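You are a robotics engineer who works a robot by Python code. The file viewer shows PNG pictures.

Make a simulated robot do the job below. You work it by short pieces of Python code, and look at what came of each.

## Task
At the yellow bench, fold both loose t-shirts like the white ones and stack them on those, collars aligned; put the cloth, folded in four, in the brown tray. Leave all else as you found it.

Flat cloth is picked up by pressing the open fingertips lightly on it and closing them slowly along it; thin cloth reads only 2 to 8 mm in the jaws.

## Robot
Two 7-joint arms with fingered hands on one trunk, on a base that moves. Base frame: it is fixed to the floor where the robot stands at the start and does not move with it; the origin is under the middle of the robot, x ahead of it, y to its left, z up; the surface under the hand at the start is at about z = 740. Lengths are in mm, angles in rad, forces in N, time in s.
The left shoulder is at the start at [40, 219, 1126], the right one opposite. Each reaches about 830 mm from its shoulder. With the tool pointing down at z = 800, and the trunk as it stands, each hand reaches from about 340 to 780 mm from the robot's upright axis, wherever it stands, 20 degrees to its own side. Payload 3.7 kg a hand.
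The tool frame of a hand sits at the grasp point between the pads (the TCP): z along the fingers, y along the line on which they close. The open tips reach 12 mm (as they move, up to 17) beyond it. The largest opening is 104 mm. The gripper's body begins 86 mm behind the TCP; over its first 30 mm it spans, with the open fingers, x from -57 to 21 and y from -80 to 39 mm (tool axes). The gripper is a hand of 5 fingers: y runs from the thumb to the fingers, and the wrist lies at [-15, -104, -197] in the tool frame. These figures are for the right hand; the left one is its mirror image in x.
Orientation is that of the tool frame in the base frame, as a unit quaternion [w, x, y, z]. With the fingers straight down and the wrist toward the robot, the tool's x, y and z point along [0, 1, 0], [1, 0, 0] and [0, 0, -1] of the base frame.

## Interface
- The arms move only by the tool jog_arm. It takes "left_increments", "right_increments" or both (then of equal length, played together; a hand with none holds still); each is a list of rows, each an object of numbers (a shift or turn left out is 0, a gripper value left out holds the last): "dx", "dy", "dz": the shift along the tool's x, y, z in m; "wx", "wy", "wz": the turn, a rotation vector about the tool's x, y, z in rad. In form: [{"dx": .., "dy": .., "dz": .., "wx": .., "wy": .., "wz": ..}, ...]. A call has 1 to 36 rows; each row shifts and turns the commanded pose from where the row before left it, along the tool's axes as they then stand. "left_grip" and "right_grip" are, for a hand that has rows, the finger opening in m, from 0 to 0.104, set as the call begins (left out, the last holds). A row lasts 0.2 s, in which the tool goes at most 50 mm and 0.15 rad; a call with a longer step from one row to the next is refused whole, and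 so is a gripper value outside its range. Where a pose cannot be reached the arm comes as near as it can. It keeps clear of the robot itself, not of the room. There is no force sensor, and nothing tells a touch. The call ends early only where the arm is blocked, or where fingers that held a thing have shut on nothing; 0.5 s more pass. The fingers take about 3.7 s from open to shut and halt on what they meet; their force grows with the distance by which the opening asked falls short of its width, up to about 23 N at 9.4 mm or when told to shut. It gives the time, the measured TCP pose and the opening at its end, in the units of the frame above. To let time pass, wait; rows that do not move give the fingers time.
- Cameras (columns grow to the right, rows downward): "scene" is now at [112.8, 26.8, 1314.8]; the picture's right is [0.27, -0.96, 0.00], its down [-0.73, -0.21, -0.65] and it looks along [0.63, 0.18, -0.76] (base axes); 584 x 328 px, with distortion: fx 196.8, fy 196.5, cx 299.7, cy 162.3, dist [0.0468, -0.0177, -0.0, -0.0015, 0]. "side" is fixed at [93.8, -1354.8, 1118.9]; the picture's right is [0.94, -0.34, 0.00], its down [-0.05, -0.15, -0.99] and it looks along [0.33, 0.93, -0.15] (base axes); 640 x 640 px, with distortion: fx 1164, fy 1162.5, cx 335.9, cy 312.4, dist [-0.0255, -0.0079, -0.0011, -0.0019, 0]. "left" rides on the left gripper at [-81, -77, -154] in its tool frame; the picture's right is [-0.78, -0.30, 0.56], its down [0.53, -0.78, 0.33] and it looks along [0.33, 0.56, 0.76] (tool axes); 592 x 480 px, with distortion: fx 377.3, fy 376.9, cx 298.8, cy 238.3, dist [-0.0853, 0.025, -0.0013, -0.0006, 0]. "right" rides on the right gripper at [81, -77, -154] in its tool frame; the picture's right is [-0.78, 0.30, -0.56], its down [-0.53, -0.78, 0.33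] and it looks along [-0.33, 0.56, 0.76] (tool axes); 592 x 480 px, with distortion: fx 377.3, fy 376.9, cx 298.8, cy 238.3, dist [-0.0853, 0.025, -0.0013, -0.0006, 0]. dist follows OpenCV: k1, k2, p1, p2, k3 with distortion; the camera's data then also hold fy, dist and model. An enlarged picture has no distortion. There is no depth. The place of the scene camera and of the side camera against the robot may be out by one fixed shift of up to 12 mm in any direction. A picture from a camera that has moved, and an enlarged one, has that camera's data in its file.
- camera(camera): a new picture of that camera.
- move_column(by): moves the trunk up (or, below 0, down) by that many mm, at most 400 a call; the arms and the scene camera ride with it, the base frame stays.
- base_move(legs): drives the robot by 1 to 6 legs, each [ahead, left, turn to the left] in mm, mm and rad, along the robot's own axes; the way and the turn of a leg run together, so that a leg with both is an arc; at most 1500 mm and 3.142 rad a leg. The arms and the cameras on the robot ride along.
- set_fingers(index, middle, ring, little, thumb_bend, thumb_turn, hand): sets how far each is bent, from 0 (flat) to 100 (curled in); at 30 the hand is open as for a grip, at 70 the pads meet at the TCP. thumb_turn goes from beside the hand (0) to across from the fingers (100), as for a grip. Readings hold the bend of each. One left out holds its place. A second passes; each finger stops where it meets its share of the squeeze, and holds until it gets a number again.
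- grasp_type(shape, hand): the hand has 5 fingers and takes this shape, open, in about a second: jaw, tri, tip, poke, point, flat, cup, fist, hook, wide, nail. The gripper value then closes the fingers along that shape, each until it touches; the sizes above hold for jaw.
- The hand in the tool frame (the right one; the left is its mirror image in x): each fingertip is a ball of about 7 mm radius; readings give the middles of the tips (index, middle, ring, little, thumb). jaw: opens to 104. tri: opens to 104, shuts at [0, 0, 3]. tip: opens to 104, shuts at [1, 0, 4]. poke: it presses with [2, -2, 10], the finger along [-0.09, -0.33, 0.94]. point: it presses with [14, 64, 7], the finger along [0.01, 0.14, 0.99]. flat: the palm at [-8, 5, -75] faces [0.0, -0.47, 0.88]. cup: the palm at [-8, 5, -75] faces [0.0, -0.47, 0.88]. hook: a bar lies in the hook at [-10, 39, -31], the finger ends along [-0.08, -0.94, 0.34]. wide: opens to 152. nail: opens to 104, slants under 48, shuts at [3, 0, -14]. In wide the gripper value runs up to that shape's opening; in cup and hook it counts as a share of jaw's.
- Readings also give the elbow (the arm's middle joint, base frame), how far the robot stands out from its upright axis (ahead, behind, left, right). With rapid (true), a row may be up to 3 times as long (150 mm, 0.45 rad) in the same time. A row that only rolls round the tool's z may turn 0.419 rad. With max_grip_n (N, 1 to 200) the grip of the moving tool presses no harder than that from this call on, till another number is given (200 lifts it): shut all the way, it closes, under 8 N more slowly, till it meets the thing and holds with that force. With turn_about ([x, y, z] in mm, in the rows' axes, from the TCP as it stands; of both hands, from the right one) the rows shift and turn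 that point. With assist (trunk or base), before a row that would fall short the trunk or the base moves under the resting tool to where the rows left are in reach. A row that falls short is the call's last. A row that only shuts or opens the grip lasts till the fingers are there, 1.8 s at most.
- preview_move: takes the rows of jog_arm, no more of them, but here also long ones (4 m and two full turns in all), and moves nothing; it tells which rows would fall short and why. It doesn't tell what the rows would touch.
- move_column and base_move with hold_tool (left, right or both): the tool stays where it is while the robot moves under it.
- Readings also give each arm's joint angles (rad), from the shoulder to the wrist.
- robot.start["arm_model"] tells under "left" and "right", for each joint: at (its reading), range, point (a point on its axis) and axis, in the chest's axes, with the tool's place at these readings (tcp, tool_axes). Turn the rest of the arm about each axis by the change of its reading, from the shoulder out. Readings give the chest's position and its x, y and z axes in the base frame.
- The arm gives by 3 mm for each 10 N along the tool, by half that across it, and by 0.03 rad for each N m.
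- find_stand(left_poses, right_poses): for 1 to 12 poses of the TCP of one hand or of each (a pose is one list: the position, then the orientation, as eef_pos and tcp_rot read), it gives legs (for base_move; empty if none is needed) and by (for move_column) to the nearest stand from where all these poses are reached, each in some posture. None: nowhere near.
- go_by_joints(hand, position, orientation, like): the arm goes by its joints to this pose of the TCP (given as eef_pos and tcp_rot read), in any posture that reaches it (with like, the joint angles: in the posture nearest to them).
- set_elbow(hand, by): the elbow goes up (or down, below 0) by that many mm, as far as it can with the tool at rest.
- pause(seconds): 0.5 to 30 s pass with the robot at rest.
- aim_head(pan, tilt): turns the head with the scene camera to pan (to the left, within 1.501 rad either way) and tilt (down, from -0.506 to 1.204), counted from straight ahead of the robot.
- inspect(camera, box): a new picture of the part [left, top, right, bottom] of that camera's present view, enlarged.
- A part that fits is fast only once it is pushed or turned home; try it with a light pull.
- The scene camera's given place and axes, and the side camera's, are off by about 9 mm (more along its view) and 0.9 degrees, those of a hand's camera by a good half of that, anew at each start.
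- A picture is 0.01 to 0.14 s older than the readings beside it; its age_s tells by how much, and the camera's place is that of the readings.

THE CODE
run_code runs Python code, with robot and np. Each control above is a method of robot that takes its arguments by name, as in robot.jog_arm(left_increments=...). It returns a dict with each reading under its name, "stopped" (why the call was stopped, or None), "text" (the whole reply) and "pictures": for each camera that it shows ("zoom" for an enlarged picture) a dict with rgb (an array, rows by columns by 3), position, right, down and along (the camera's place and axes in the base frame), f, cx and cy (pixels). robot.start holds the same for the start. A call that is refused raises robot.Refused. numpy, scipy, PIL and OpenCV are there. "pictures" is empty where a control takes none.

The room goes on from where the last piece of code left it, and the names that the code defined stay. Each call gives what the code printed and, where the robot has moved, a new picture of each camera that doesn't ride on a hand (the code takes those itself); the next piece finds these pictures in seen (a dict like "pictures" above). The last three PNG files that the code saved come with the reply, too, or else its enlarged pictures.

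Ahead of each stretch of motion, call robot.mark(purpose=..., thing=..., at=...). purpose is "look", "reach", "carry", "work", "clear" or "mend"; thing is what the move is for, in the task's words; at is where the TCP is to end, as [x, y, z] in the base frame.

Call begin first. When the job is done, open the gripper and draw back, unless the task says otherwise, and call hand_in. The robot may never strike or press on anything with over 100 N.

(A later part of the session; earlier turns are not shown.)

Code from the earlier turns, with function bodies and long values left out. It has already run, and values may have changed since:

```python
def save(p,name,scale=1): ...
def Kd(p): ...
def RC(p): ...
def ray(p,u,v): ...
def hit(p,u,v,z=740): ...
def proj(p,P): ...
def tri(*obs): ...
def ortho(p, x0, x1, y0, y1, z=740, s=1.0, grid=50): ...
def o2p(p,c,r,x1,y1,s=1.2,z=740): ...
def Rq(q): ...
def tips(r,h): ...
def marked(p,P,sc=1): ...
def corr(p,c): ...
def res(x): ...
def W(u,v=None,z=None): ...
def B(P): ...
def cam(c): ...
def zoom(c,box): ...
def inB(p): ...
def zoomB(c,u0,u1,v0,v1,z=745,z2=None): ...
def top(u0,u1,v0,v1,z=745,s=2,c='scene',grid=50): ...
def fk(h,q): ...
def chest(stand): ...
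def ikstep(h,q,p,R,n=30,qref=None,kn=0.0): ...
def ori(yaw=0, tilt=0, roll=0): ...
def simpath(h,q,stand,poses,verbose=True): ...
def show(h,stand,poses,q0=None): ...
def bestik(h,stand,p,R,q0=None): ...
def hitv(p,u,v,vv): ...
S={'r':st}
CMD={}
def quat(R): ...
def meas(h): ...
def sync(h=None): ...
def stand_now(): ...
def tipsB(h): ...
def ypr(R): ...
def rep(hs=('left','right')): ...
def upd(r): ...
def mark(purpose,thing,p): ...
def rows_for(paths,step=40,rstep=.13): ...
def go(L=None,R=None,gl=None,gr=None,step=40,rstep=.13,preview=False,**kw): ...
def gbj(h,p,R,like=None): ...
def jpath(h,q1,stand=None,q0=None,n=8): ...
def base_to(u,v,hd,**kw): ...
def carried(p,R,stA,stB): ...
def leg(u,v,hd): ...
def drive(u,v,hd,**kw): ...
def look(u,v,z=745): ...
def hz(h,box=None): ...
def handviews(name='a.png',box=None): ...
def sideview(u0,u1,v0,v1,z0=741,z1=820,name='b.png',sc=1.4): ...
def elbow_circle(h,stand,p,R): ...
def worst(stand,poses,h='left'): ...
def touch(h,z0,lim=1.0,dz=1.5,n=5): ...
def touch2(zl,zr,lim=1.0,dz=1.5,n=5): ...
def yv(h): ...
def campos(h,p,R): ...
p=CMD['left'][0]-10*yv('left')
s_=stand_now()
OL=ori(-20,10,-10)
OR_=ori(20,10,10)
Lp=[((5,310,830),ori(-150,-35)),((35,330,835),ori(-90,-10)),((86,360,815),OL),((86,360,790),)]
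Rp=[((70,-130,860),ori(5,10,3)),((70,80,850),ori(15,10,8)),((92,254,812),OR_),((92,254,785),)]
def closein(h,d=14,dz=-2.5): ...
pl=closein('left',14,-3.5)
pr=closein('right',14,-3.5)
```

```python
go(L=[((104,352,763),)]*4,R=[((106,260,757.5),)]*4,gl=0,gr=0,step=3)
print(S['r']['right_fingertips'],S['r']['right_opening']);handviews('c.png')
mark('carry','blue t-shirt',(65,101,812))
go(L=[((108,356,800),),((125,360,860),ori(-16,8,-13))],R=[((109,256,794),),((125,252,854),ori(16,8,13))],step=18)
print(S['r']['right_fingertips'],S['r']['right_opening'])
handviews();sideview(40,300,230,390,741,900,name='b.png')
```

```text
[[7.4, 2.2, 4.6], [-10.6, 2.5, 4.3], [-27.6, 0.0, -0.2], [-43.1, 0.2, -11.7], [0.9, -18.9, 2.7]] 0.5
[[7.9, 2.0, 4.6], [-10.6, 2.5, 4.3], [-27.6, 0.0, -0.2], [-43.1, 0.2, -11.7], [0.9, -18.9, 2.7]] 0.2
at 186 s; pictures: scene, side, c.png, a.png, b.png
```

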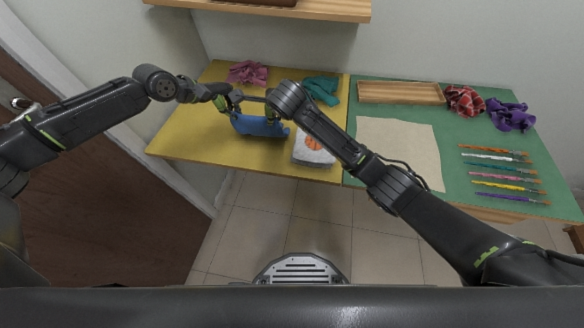

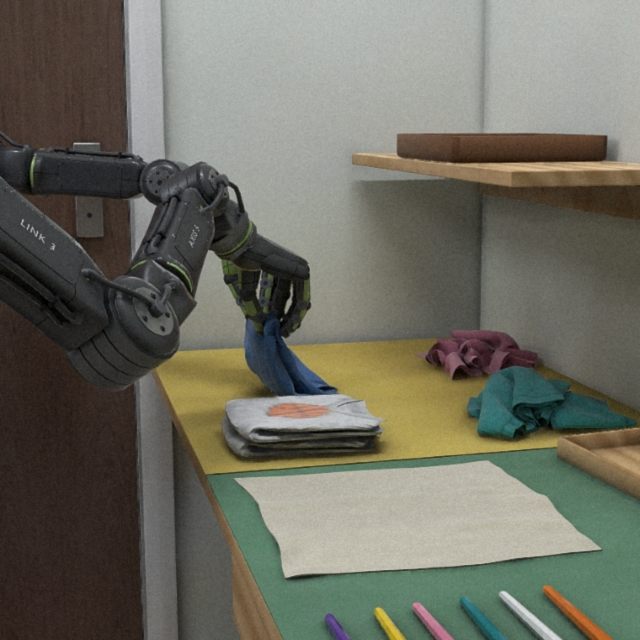

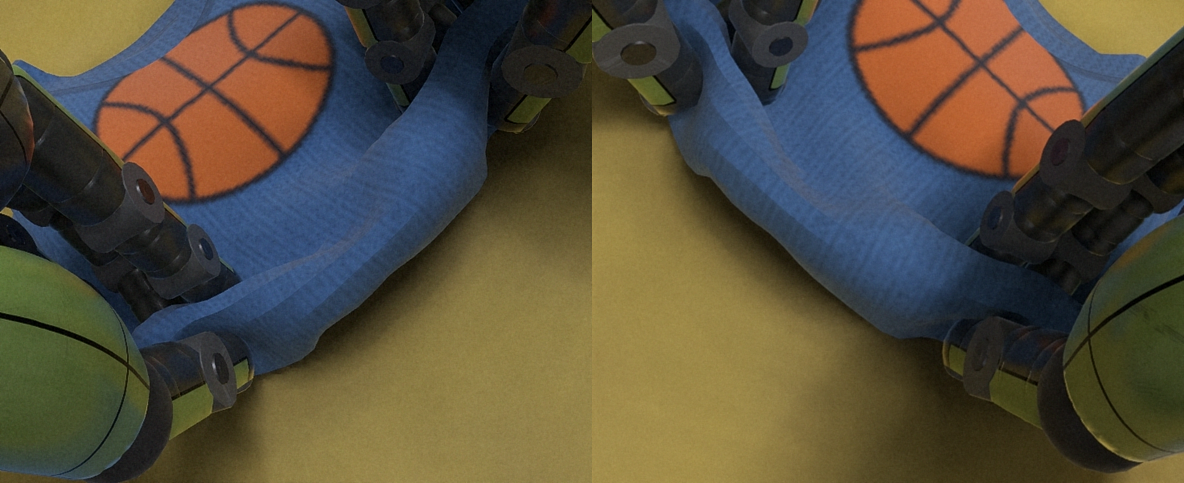

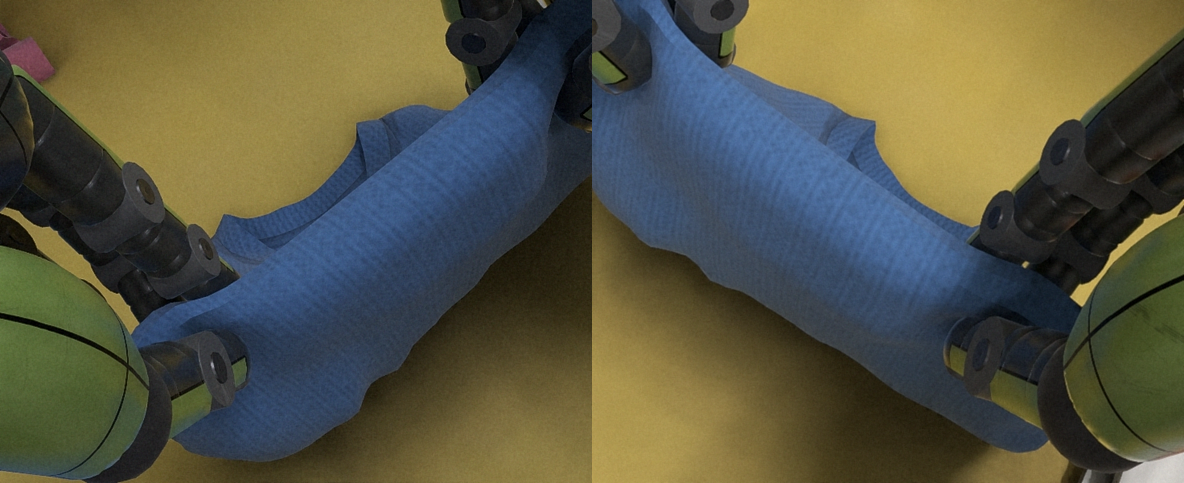

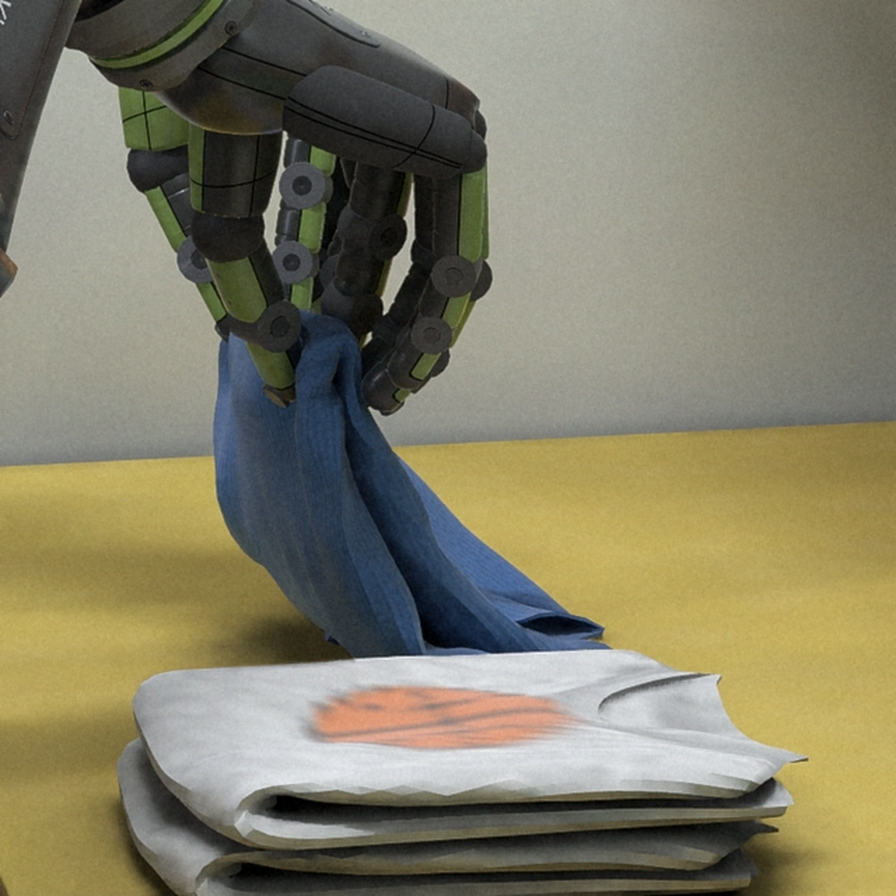

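```python
Lp=[((150,360,940),),((170,340,972),),((215,156,972),ori(-16,15,-13))];Rp=[((150,252,934),),((170,232,966),),((215,48,966),ori(16,15,13))]
go(L=Lp,R=Rp,preview=True)
go(L=Lp,R=Rp,step=[20,20,28]);rep()
pa=zoomB('scene',150,260,10,190,780,970);save(pa,'a.png',1.7)
pb=sideview(30,300,30,180,741,980,name='b.png');handviews('c.png')
```

```text
10 rows: every row is in reach
l [215.1 155.  972.2] ypr [-16.  15. -13.] d [ 0.1 -1.   0.2] open 0.0 elb [-131.  445. 1088.] q [1.42, 0.43, -1.34, 1.46, 1.03, -0.87, 0.76]
r [215.6  46.7 966. ] ypr [16. 15. 13.] d [ 0.6 -1.3  0. ] open 0.2 elb [ -65. -240.  960.] q [0.9, 0.47, -0.6, 1.78, 0.55, -1.37, 0.73]
at 191 s; pictures: scene, side, a.png, b.png, c.png
```

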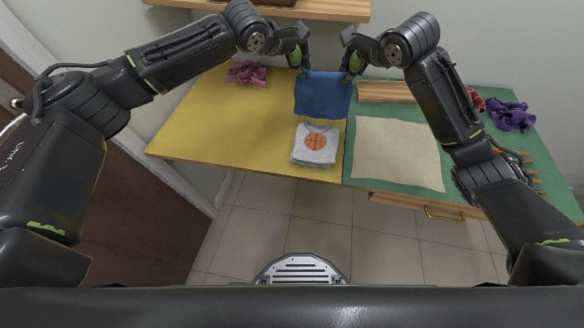

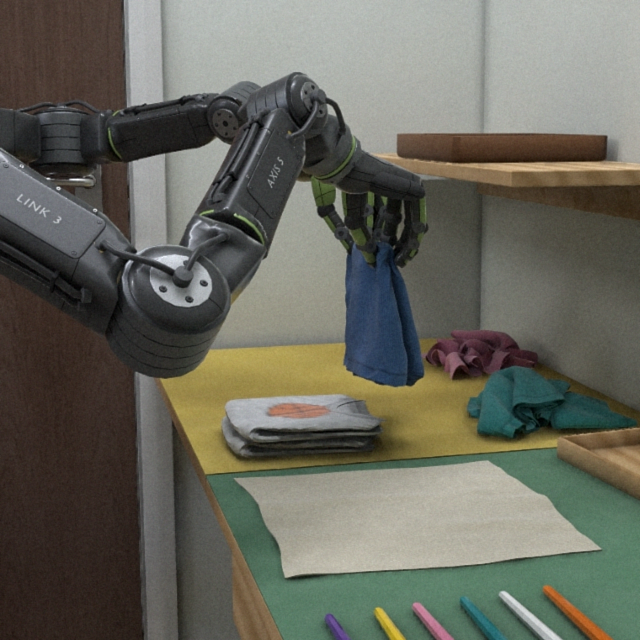

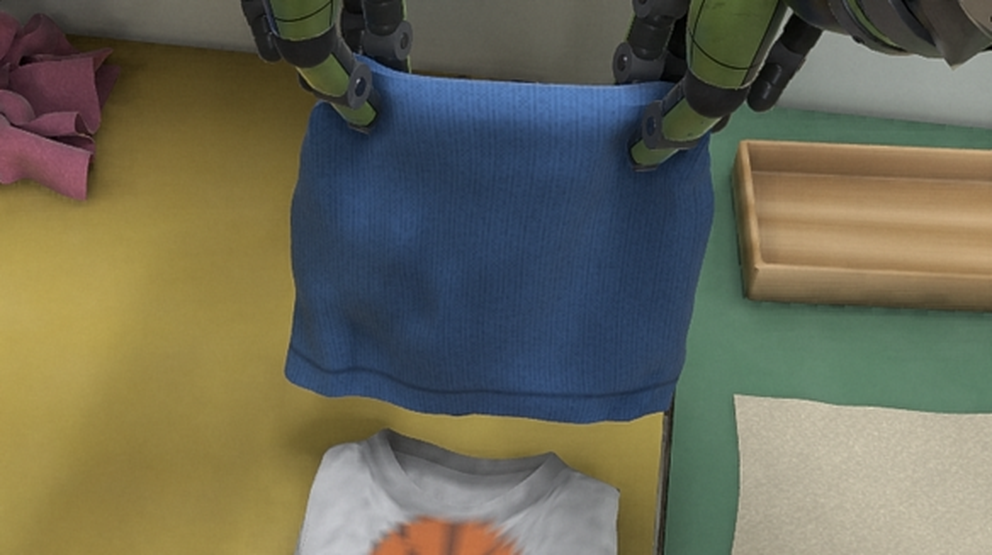

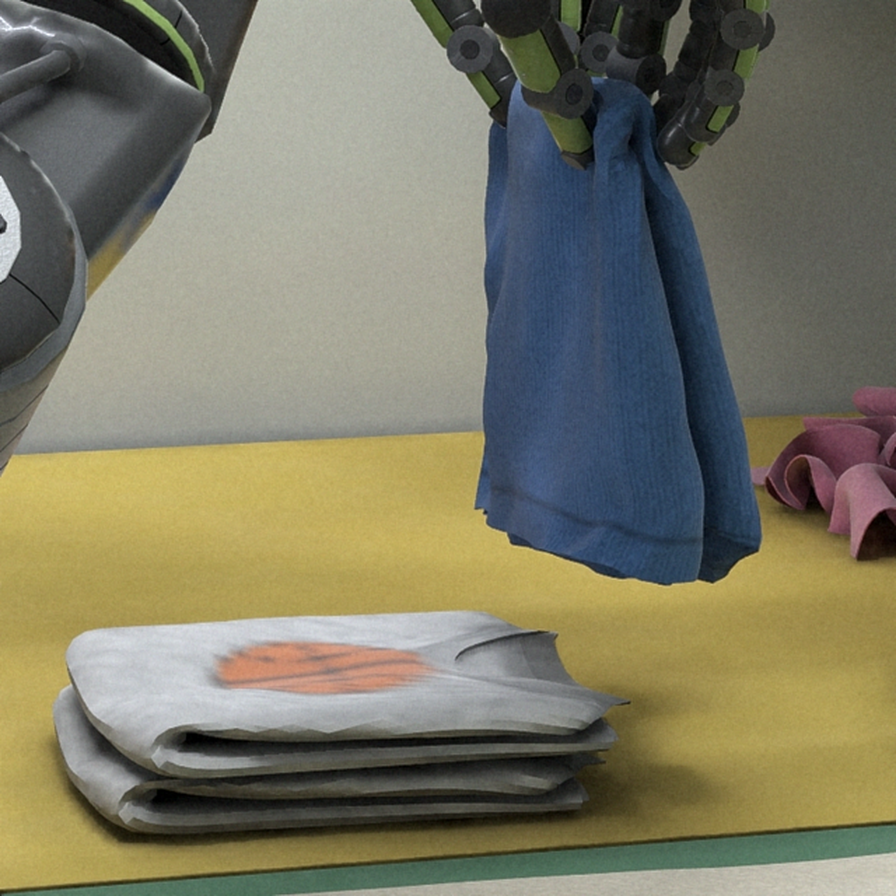

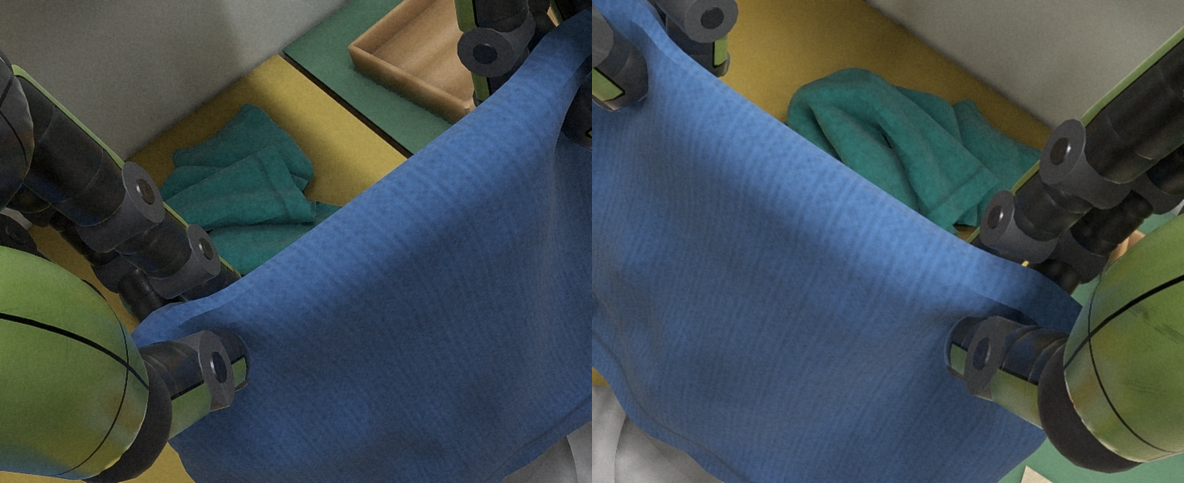

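```python
print('hem L',tri((pa,287/1.7,375/1.7),(pb,476/1.4,510/1.4)))
print('hem R',tri((pa,668/1.7,415/1.7),(pb,698/1.4,580/1.4)))
print('white collar L',tri((pa,387/1.7,430/1.7),(pb,557/1.4,633/1.4)))
print('white collar R',tri((pa,554/1.7,453/1.7),(pb,630/1.4,703/1.4)))
print('white shoulder L',tri((pa,328/1.7,449/1.7),(pb,487/1.4,612/1.4)))
print('collar end',hitv(pb,760/1.4,548/1.4,55),'top of fold',hitv(pb,630/1.4,80/1.4,35),'white top',hitv(pb,330/1.4,668/1.4,101),'white fold',hitv(pb,150/1.4,755/1.4,30),hitv(pb,66/1.4,655/1.4,170))
```

```text
hem L (array([203.5, 193.3, 812.7]), [np.float64(3.2415335126002067), np.float64(3.2415335126000944)])
hem R (array([220.8,   8.7, 817.9]), [np.float64(8.956125681806677), np.float64(8.956125681806604)])
white collar L (array([218.1, 144.9, 774.7]), [np.float64(0.4693270529630675), np.float64(0.46932705296310195)])
white collar R (array([219.8,  59.2, 771.2]), [np.float64(0.054647193469322466), np.float64(0.05464719346934778)])
white shoulder L (array([199. , 171.9, 776.7]), [np.float64(1.2037337162222375), np.float64(1.2037337162223092)])
collar end [263.4  55.  822.8] top of fold [211.   35.  982.8] white top [126.5 101.  778.8] white fold [ 52.4  30.  772.4] [ 47.2 170.  771.4]
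at 191 s; pictures: none, as the robot has not moved
```

```python
def front(p,u,v0,v1,z0,z1,s=3):
    q=dict(p);M=np.array([[0,0,1],[0,1,0],[-1,0,0.]])  # (u,v,z)->(z,v,-u)
    q['position']=M@np.array(p['position'])
    for k in('right','down','along'): q[k]=M@np.array(p[k])
    return ortho(q,z0,z1,v0,v1,-u,s,25)
save(front(pa,215,-20,220,770,1000),'a.png')
save(np.hstack([cam('left')['rgb'],cam('right')['rgb']]),'b.png')
save(zoomB('side',190,270,20,190,800,900),'c.png',1.3)
```

```text
at 191 s; pictures: a.png, b.png, c.png
```

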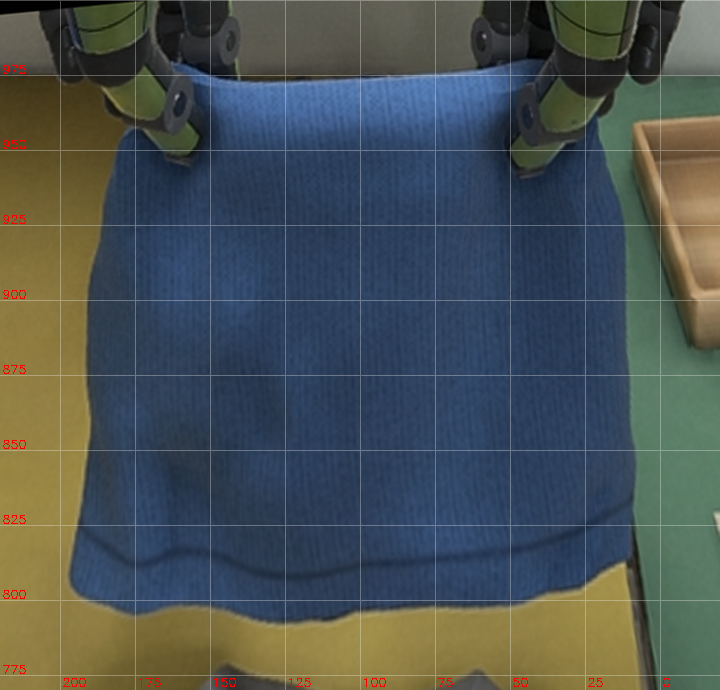

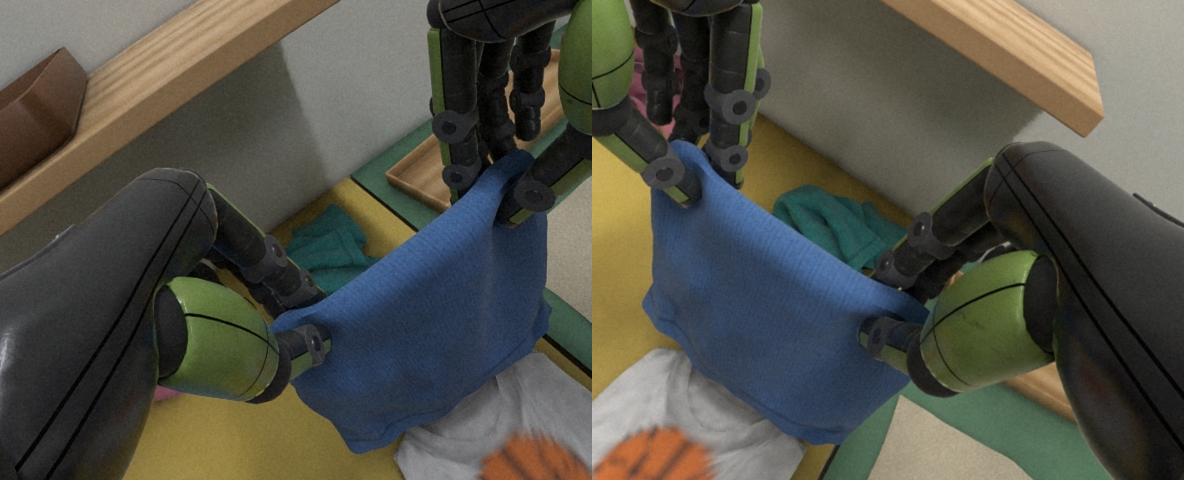

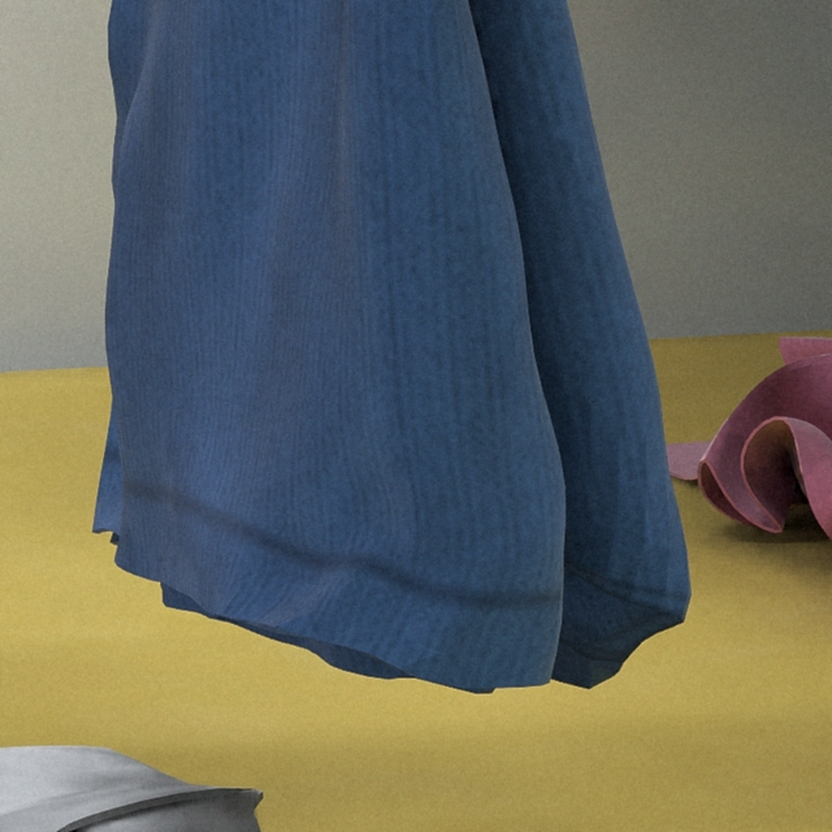

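```python
def both(pts,vc,half,yaw,roll,dzl=6):
    return [((u,vc+half,z+dzl),ori(-yaw,t,-roll)) for u,z,t in pts],[((u,vc-half,z),ori(yaw,t,roll)) for u,z,t in pts]
pts=[(230,945,15),(228,922,15),(175,912,22),(130,890,30),(96,858,38),(74,824,43)]
Lp,Rp=both(pts+[(62,801,45)],102,53,16,13)
go(L=Lp,R=Rp,preview=True)
go(L=Lp[:-1],R=Rp[:-1],step=[14,12,14,14,14,12]);rep()
save(top(0,280,-10,230,800,3),'a.png');sideview(30,240,20,190,741,860,name='b.png')
```

```text
11 rows: every row is in reach
l [ 74.5 154.8 830.9] ypr [-16.  43. -13.] d [ 0.5 -0.2  0.9] open 0.2 elb [-293.  480.  904.] q [0.53, 0.65, -1.17, 2.0, -0.52, -0.69, 1.53]
r [ 73.4  48.2 824.6] ypr [16. 43. 13.] d [-0.6 -0.8  0.6] open 0.2 elb [-283. -279.  838.] q [-0.01, 0.47, -0.66, 2.15, -0.69, -0.8, 1.26]
at 197 s; pictures: scene, side, a.png, b.png
```

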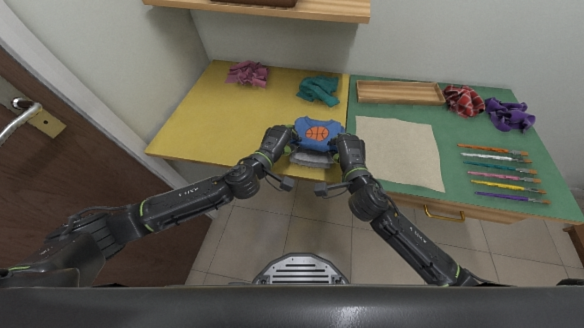

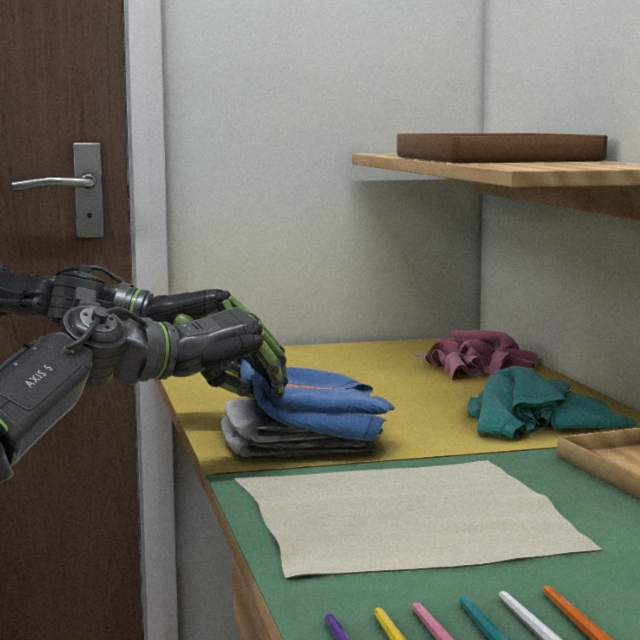

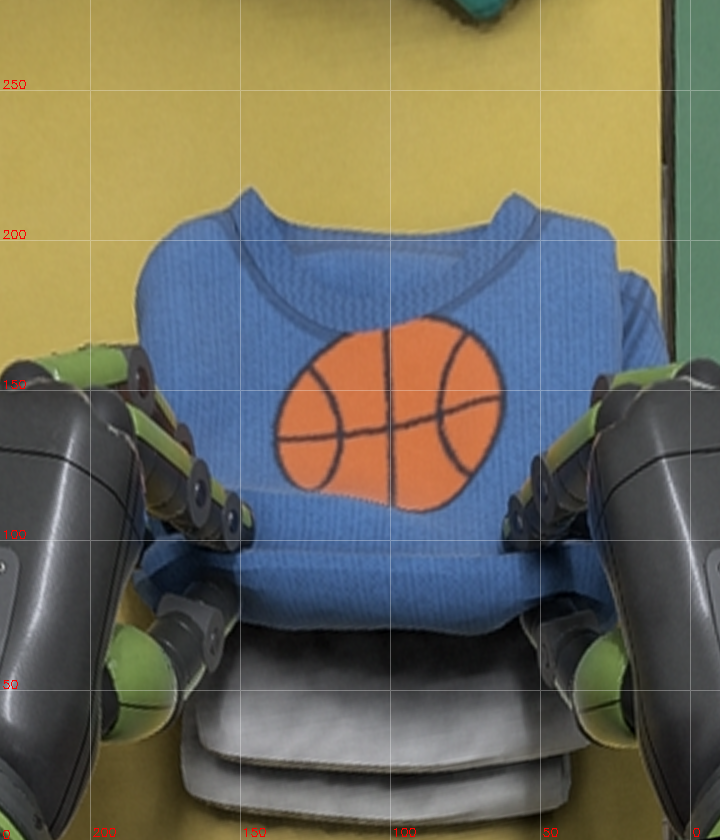

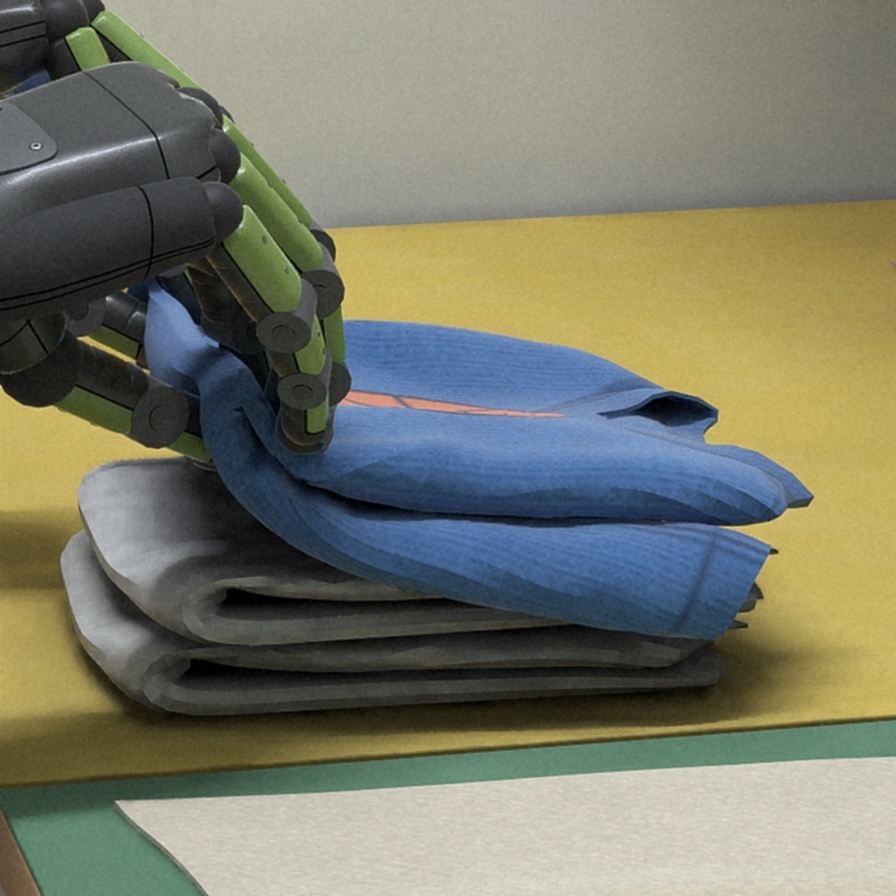

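```python
Lp,Rp=both([(66,803,45)],102,53,16,13);go(L=Lp,R=Rp,step=8)
mark('clear','blue t-shirt',(0,101,830))
pl=CMD['left'][0]+11*yv('left');pr=CMD['right'][0]+11*yv('right')
go(L=[(pl,)]*3,R=[(pr,)]*3,gl=26,gr=26,step=3)
go(L=[(pl+[-25,8,3],),(pl+[-60,30,25],)],R=[(pr+[-25,-8,3],),(pr+[-60,-30,25],)],step=[10,18]);rep()
save(top(0,280,-30,230,795,3),'a.png');sideview(30,240,20,190,741,820,name='b.png');handviews('c.png')
```

```text
l [ 14.3 184.  842.8] ypr [-16.  45. -13.] d [ 0.4 -0.6  1.2] open 27.6 elb [-351.  511.  914.] q [0.36, 0.81, -1.11, 2.21, -0.67, -0.7, 1.61]
r [ 13.5  19.4 836.4] ypr [16. 45. 13.] d [-0.5 -0.   0.8] open 27.4 elb [-344. -308.  852.] q [-0.24, 0.53, -0.62, 2.32, -0.87, -0.78, 1.33]
at 204 s; pictures: scene, side, a.png, b.png, c.png
```

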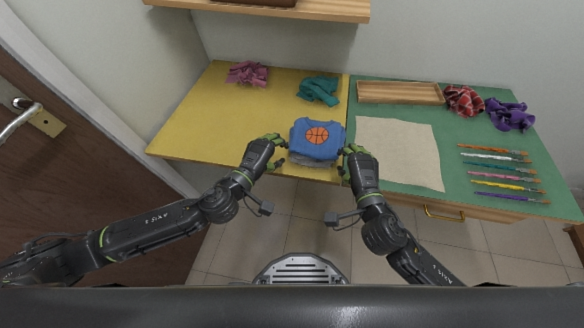

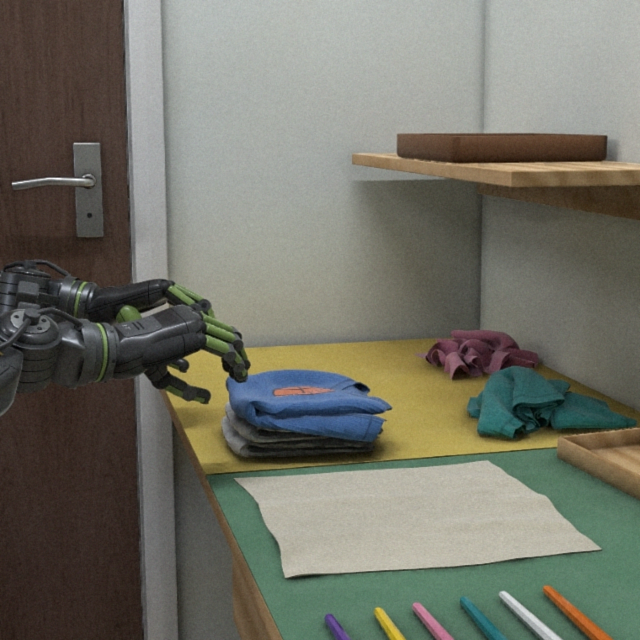

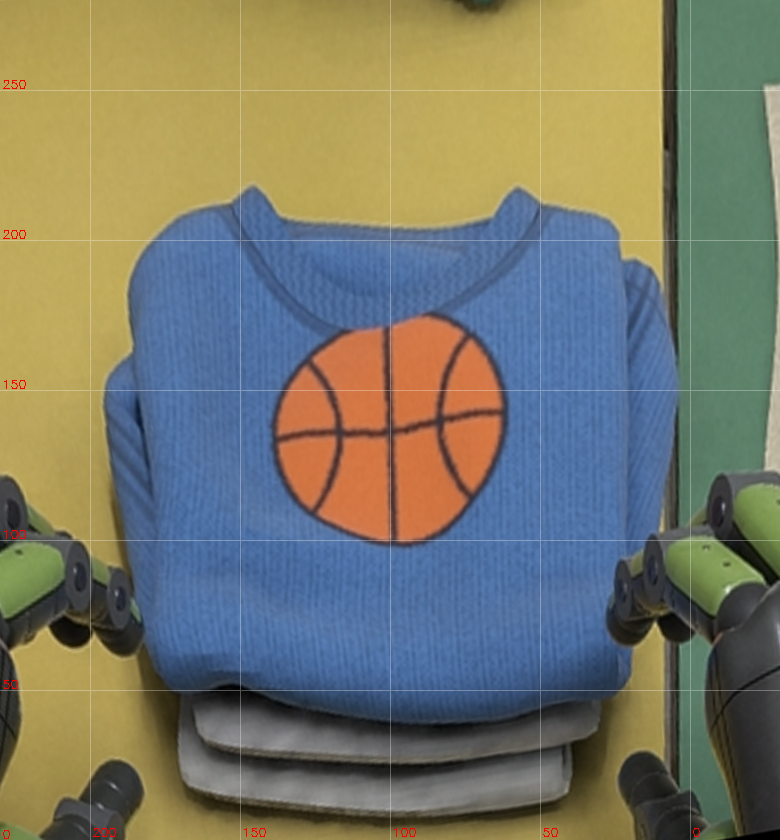

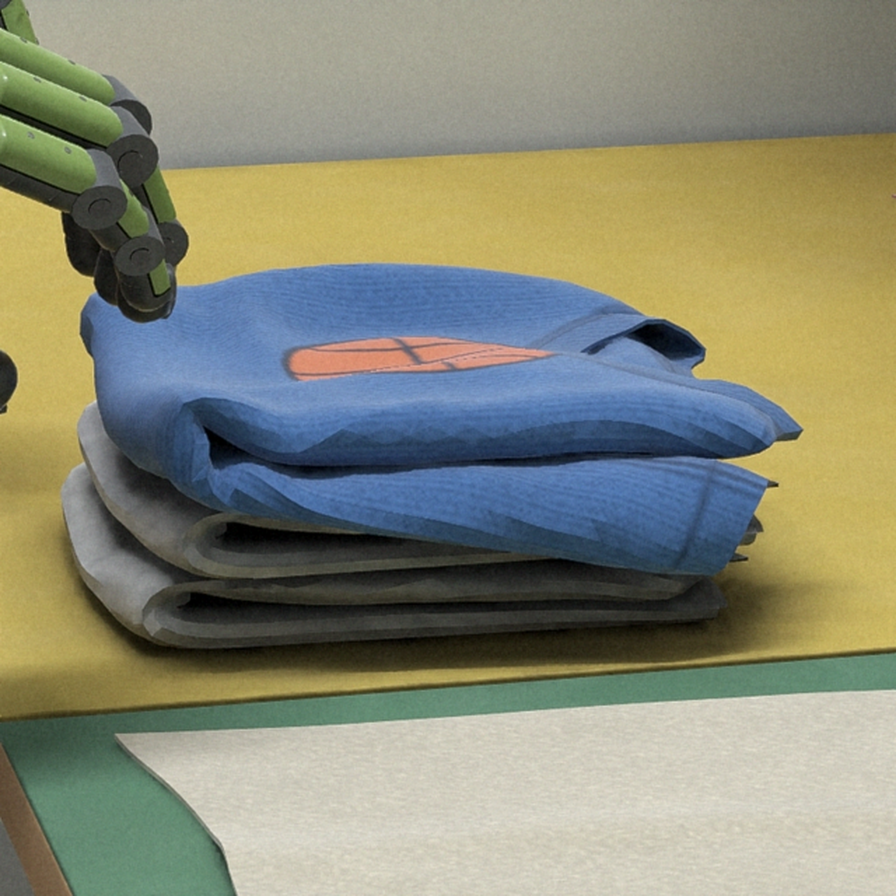

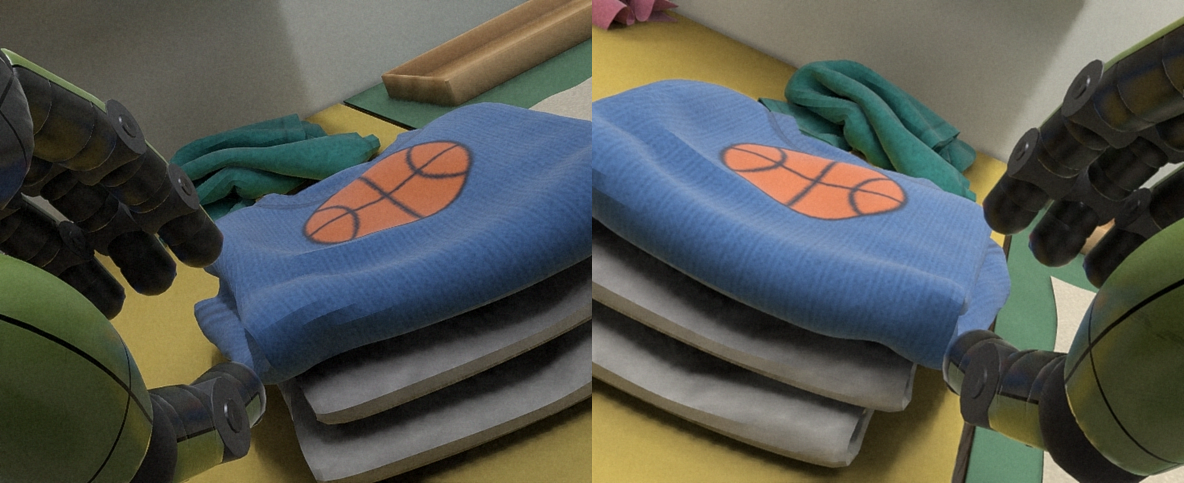

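```python
sd=zoomB('side',30,240,0,60,741,820)
for n,(u,v) in dict(a=(690,572),b=(560,555),c=(690,463),d=(400,470),e=(400,530),f=(450,400),g=(450,455)).items(): print(n,hitv(inB(zoomB('side',30,240,20,190,741,820)),u/1.4,v/1.4,10))
save(zoom('left',[200,150,420,420]),'a.png',1.3);save(zoom('right',[172,150,392,420]),'b.png',1.3)
```

```text
a [-231.9   10.   807.5]
b [-261.6   10.   812.7]
c [-232.    10.   832.8]
d [-297.7   10.   833.7]
e [-297.7   10.   820. ]
f [-286.4   10.   849.4]
g [-286.4   10.   836.8]
at 204 s; pictures: a.png, b.png
```

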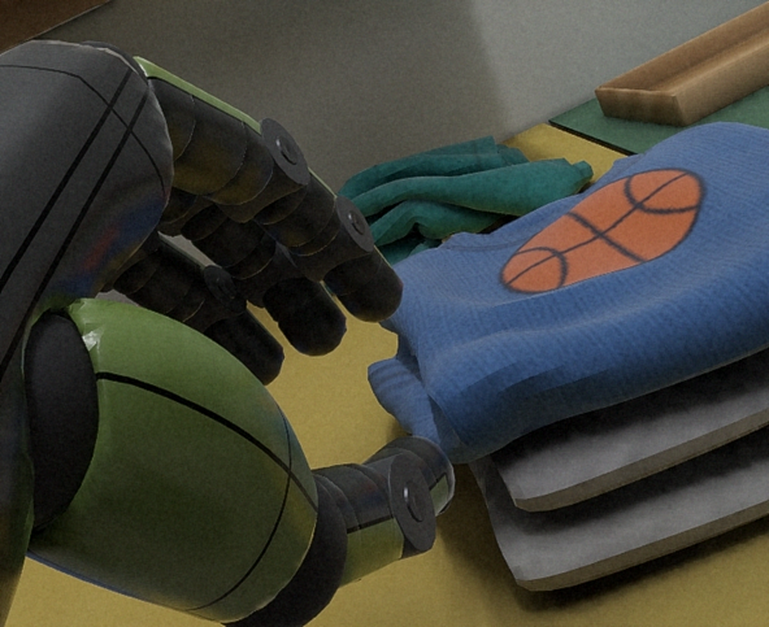

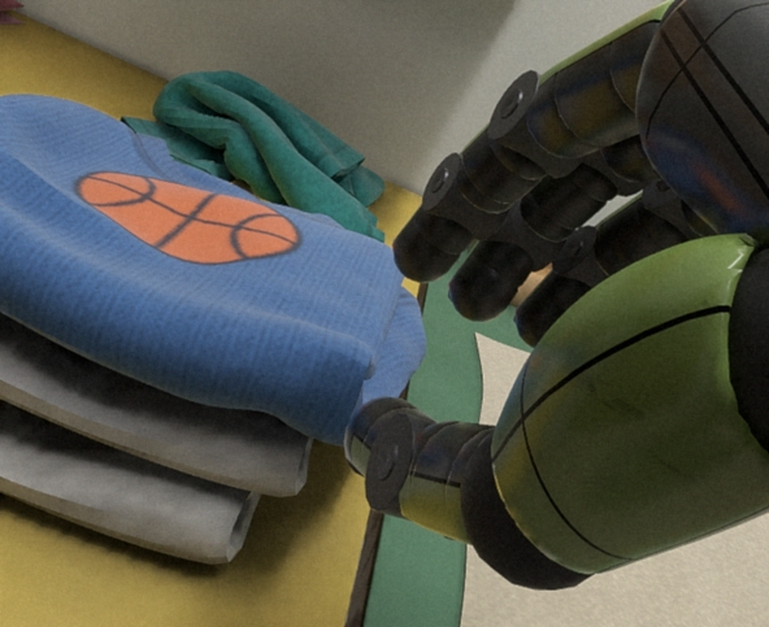

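```python
mark('work','blue t-shirt',(155,101,800))
def sq(pts,vc=100.5,u=157):
    return [((u,vc+d,z+6),ori(0,0,-22)) for d,z in pts],[((u,vc-d,z),ori(0,0,22)) for d,z in pts]
Lp,Rp=sq([(124,800),(121,768)])
Lp=[((70,220,840),ori(-8,22,-18))]+Lp;Rp=[((70,-18,834),ori(8,22,18))]+Rp
L2,R2=sq([(100,770),(88,780),(79,793)])
go(L=Lp+L2,R=Rp+R2,preview=True)
go(L=Lp,R=Rp,gl=48,gr=48,step=[30,30,12]);handviews('c.png')
go(L=L2,R=R2,step=7);rep()
handviews('a.png');save(top(0,280,-30,230,790,3),'b.png')
```

```text
11 rows: every row is in reach
l [158.  178.9 800.6] ypr [  0.  -0. -22.] d [ 1.  -0.6  1.6] open 47.6 elb [-168.  460. 1006.] q [1.12, 0.5, -1.38, 1.49, 0.88, -0.82, 1.04]
r [156.7  21.7 793.4] ypr [-0. -0. 22.] d [-0.3  0.2  0.4] open 47.8 elb [-143. -272.  894.] q [0.52, 0.53, -0.62, 1.8, 0.46, -1.21, 1.0]
at 210 s; pictures: scene, side, c.png, a.png, b.png
```

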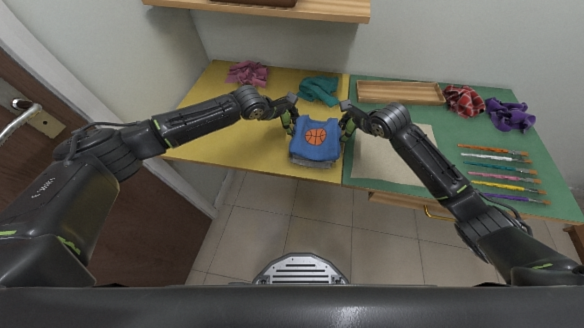

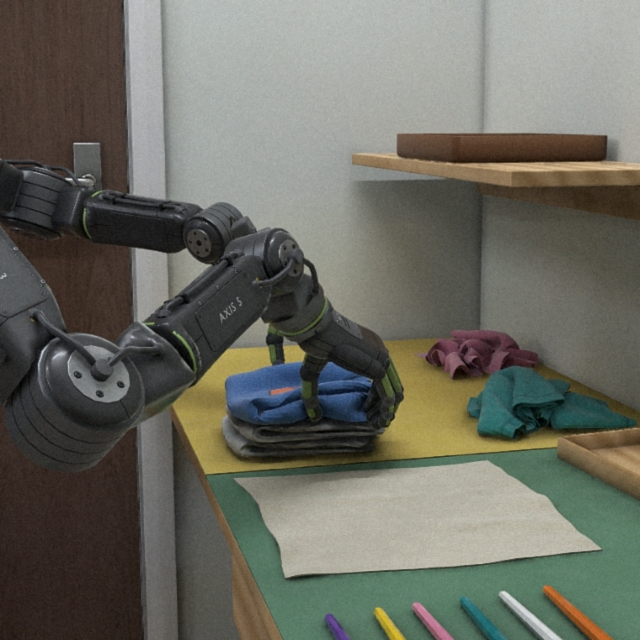

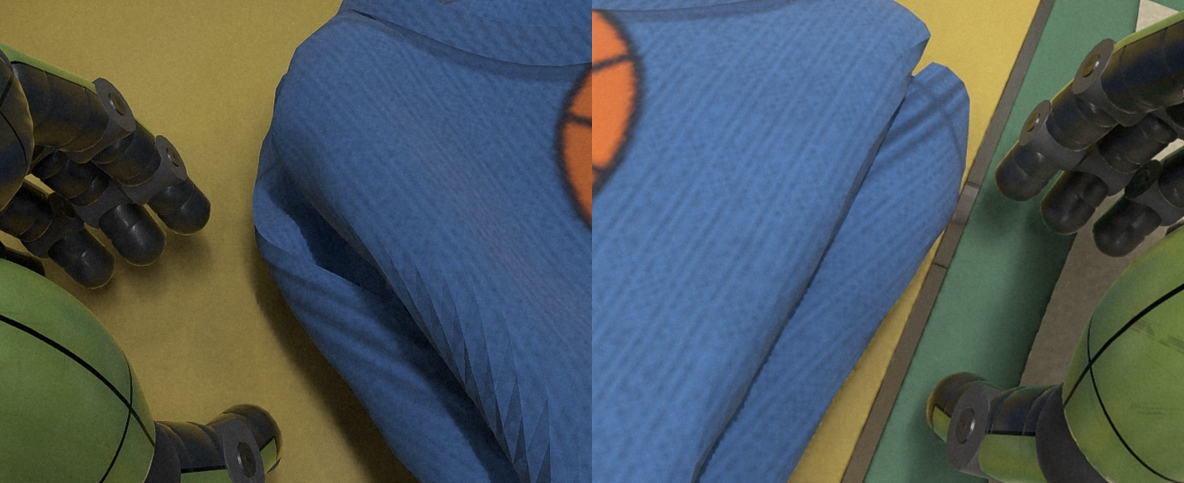

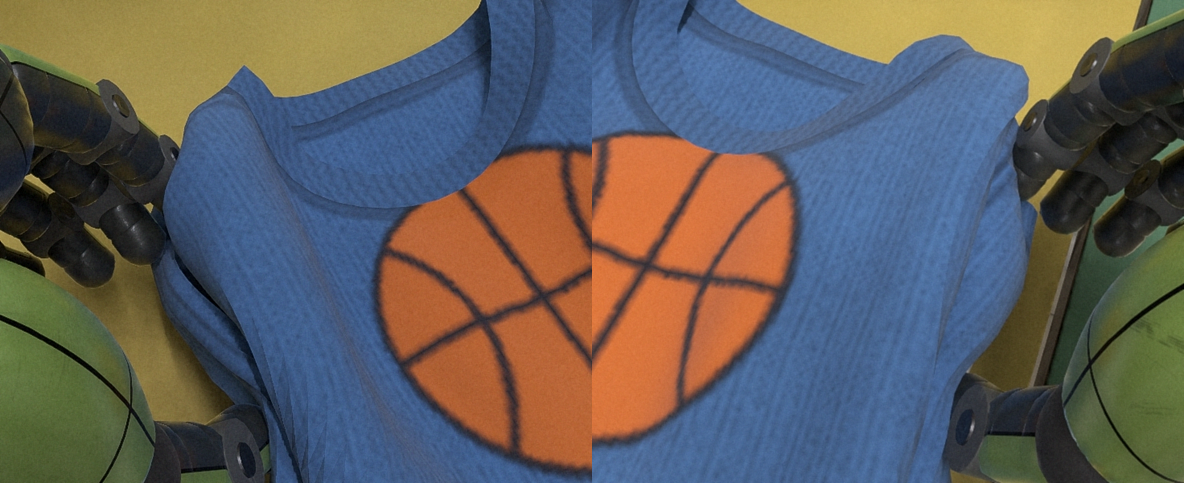

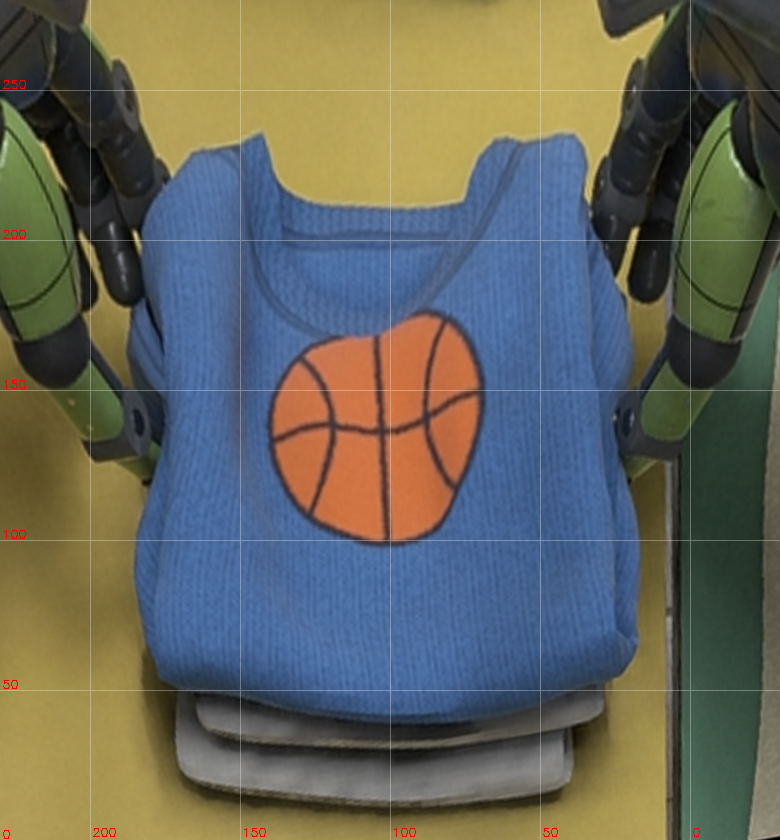

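```python
L2,R2=sq([(70,796),(64,796)]);go(L=L2,R=R2,step=6)
mark('clear','blue t-shirt',(157,230,830))
L2,R2=sq([(90,800),(125,825)]);go(L=L2,R=R2,step=[9,20])
handviews('a.png');save(top(0,280,-30,230,790,3),'b.png');sideview(30,240,20,190,741,820,name='c.png')
```

```text
at 213 s; pictures: scene, side, a.png, b.png, c.png
```

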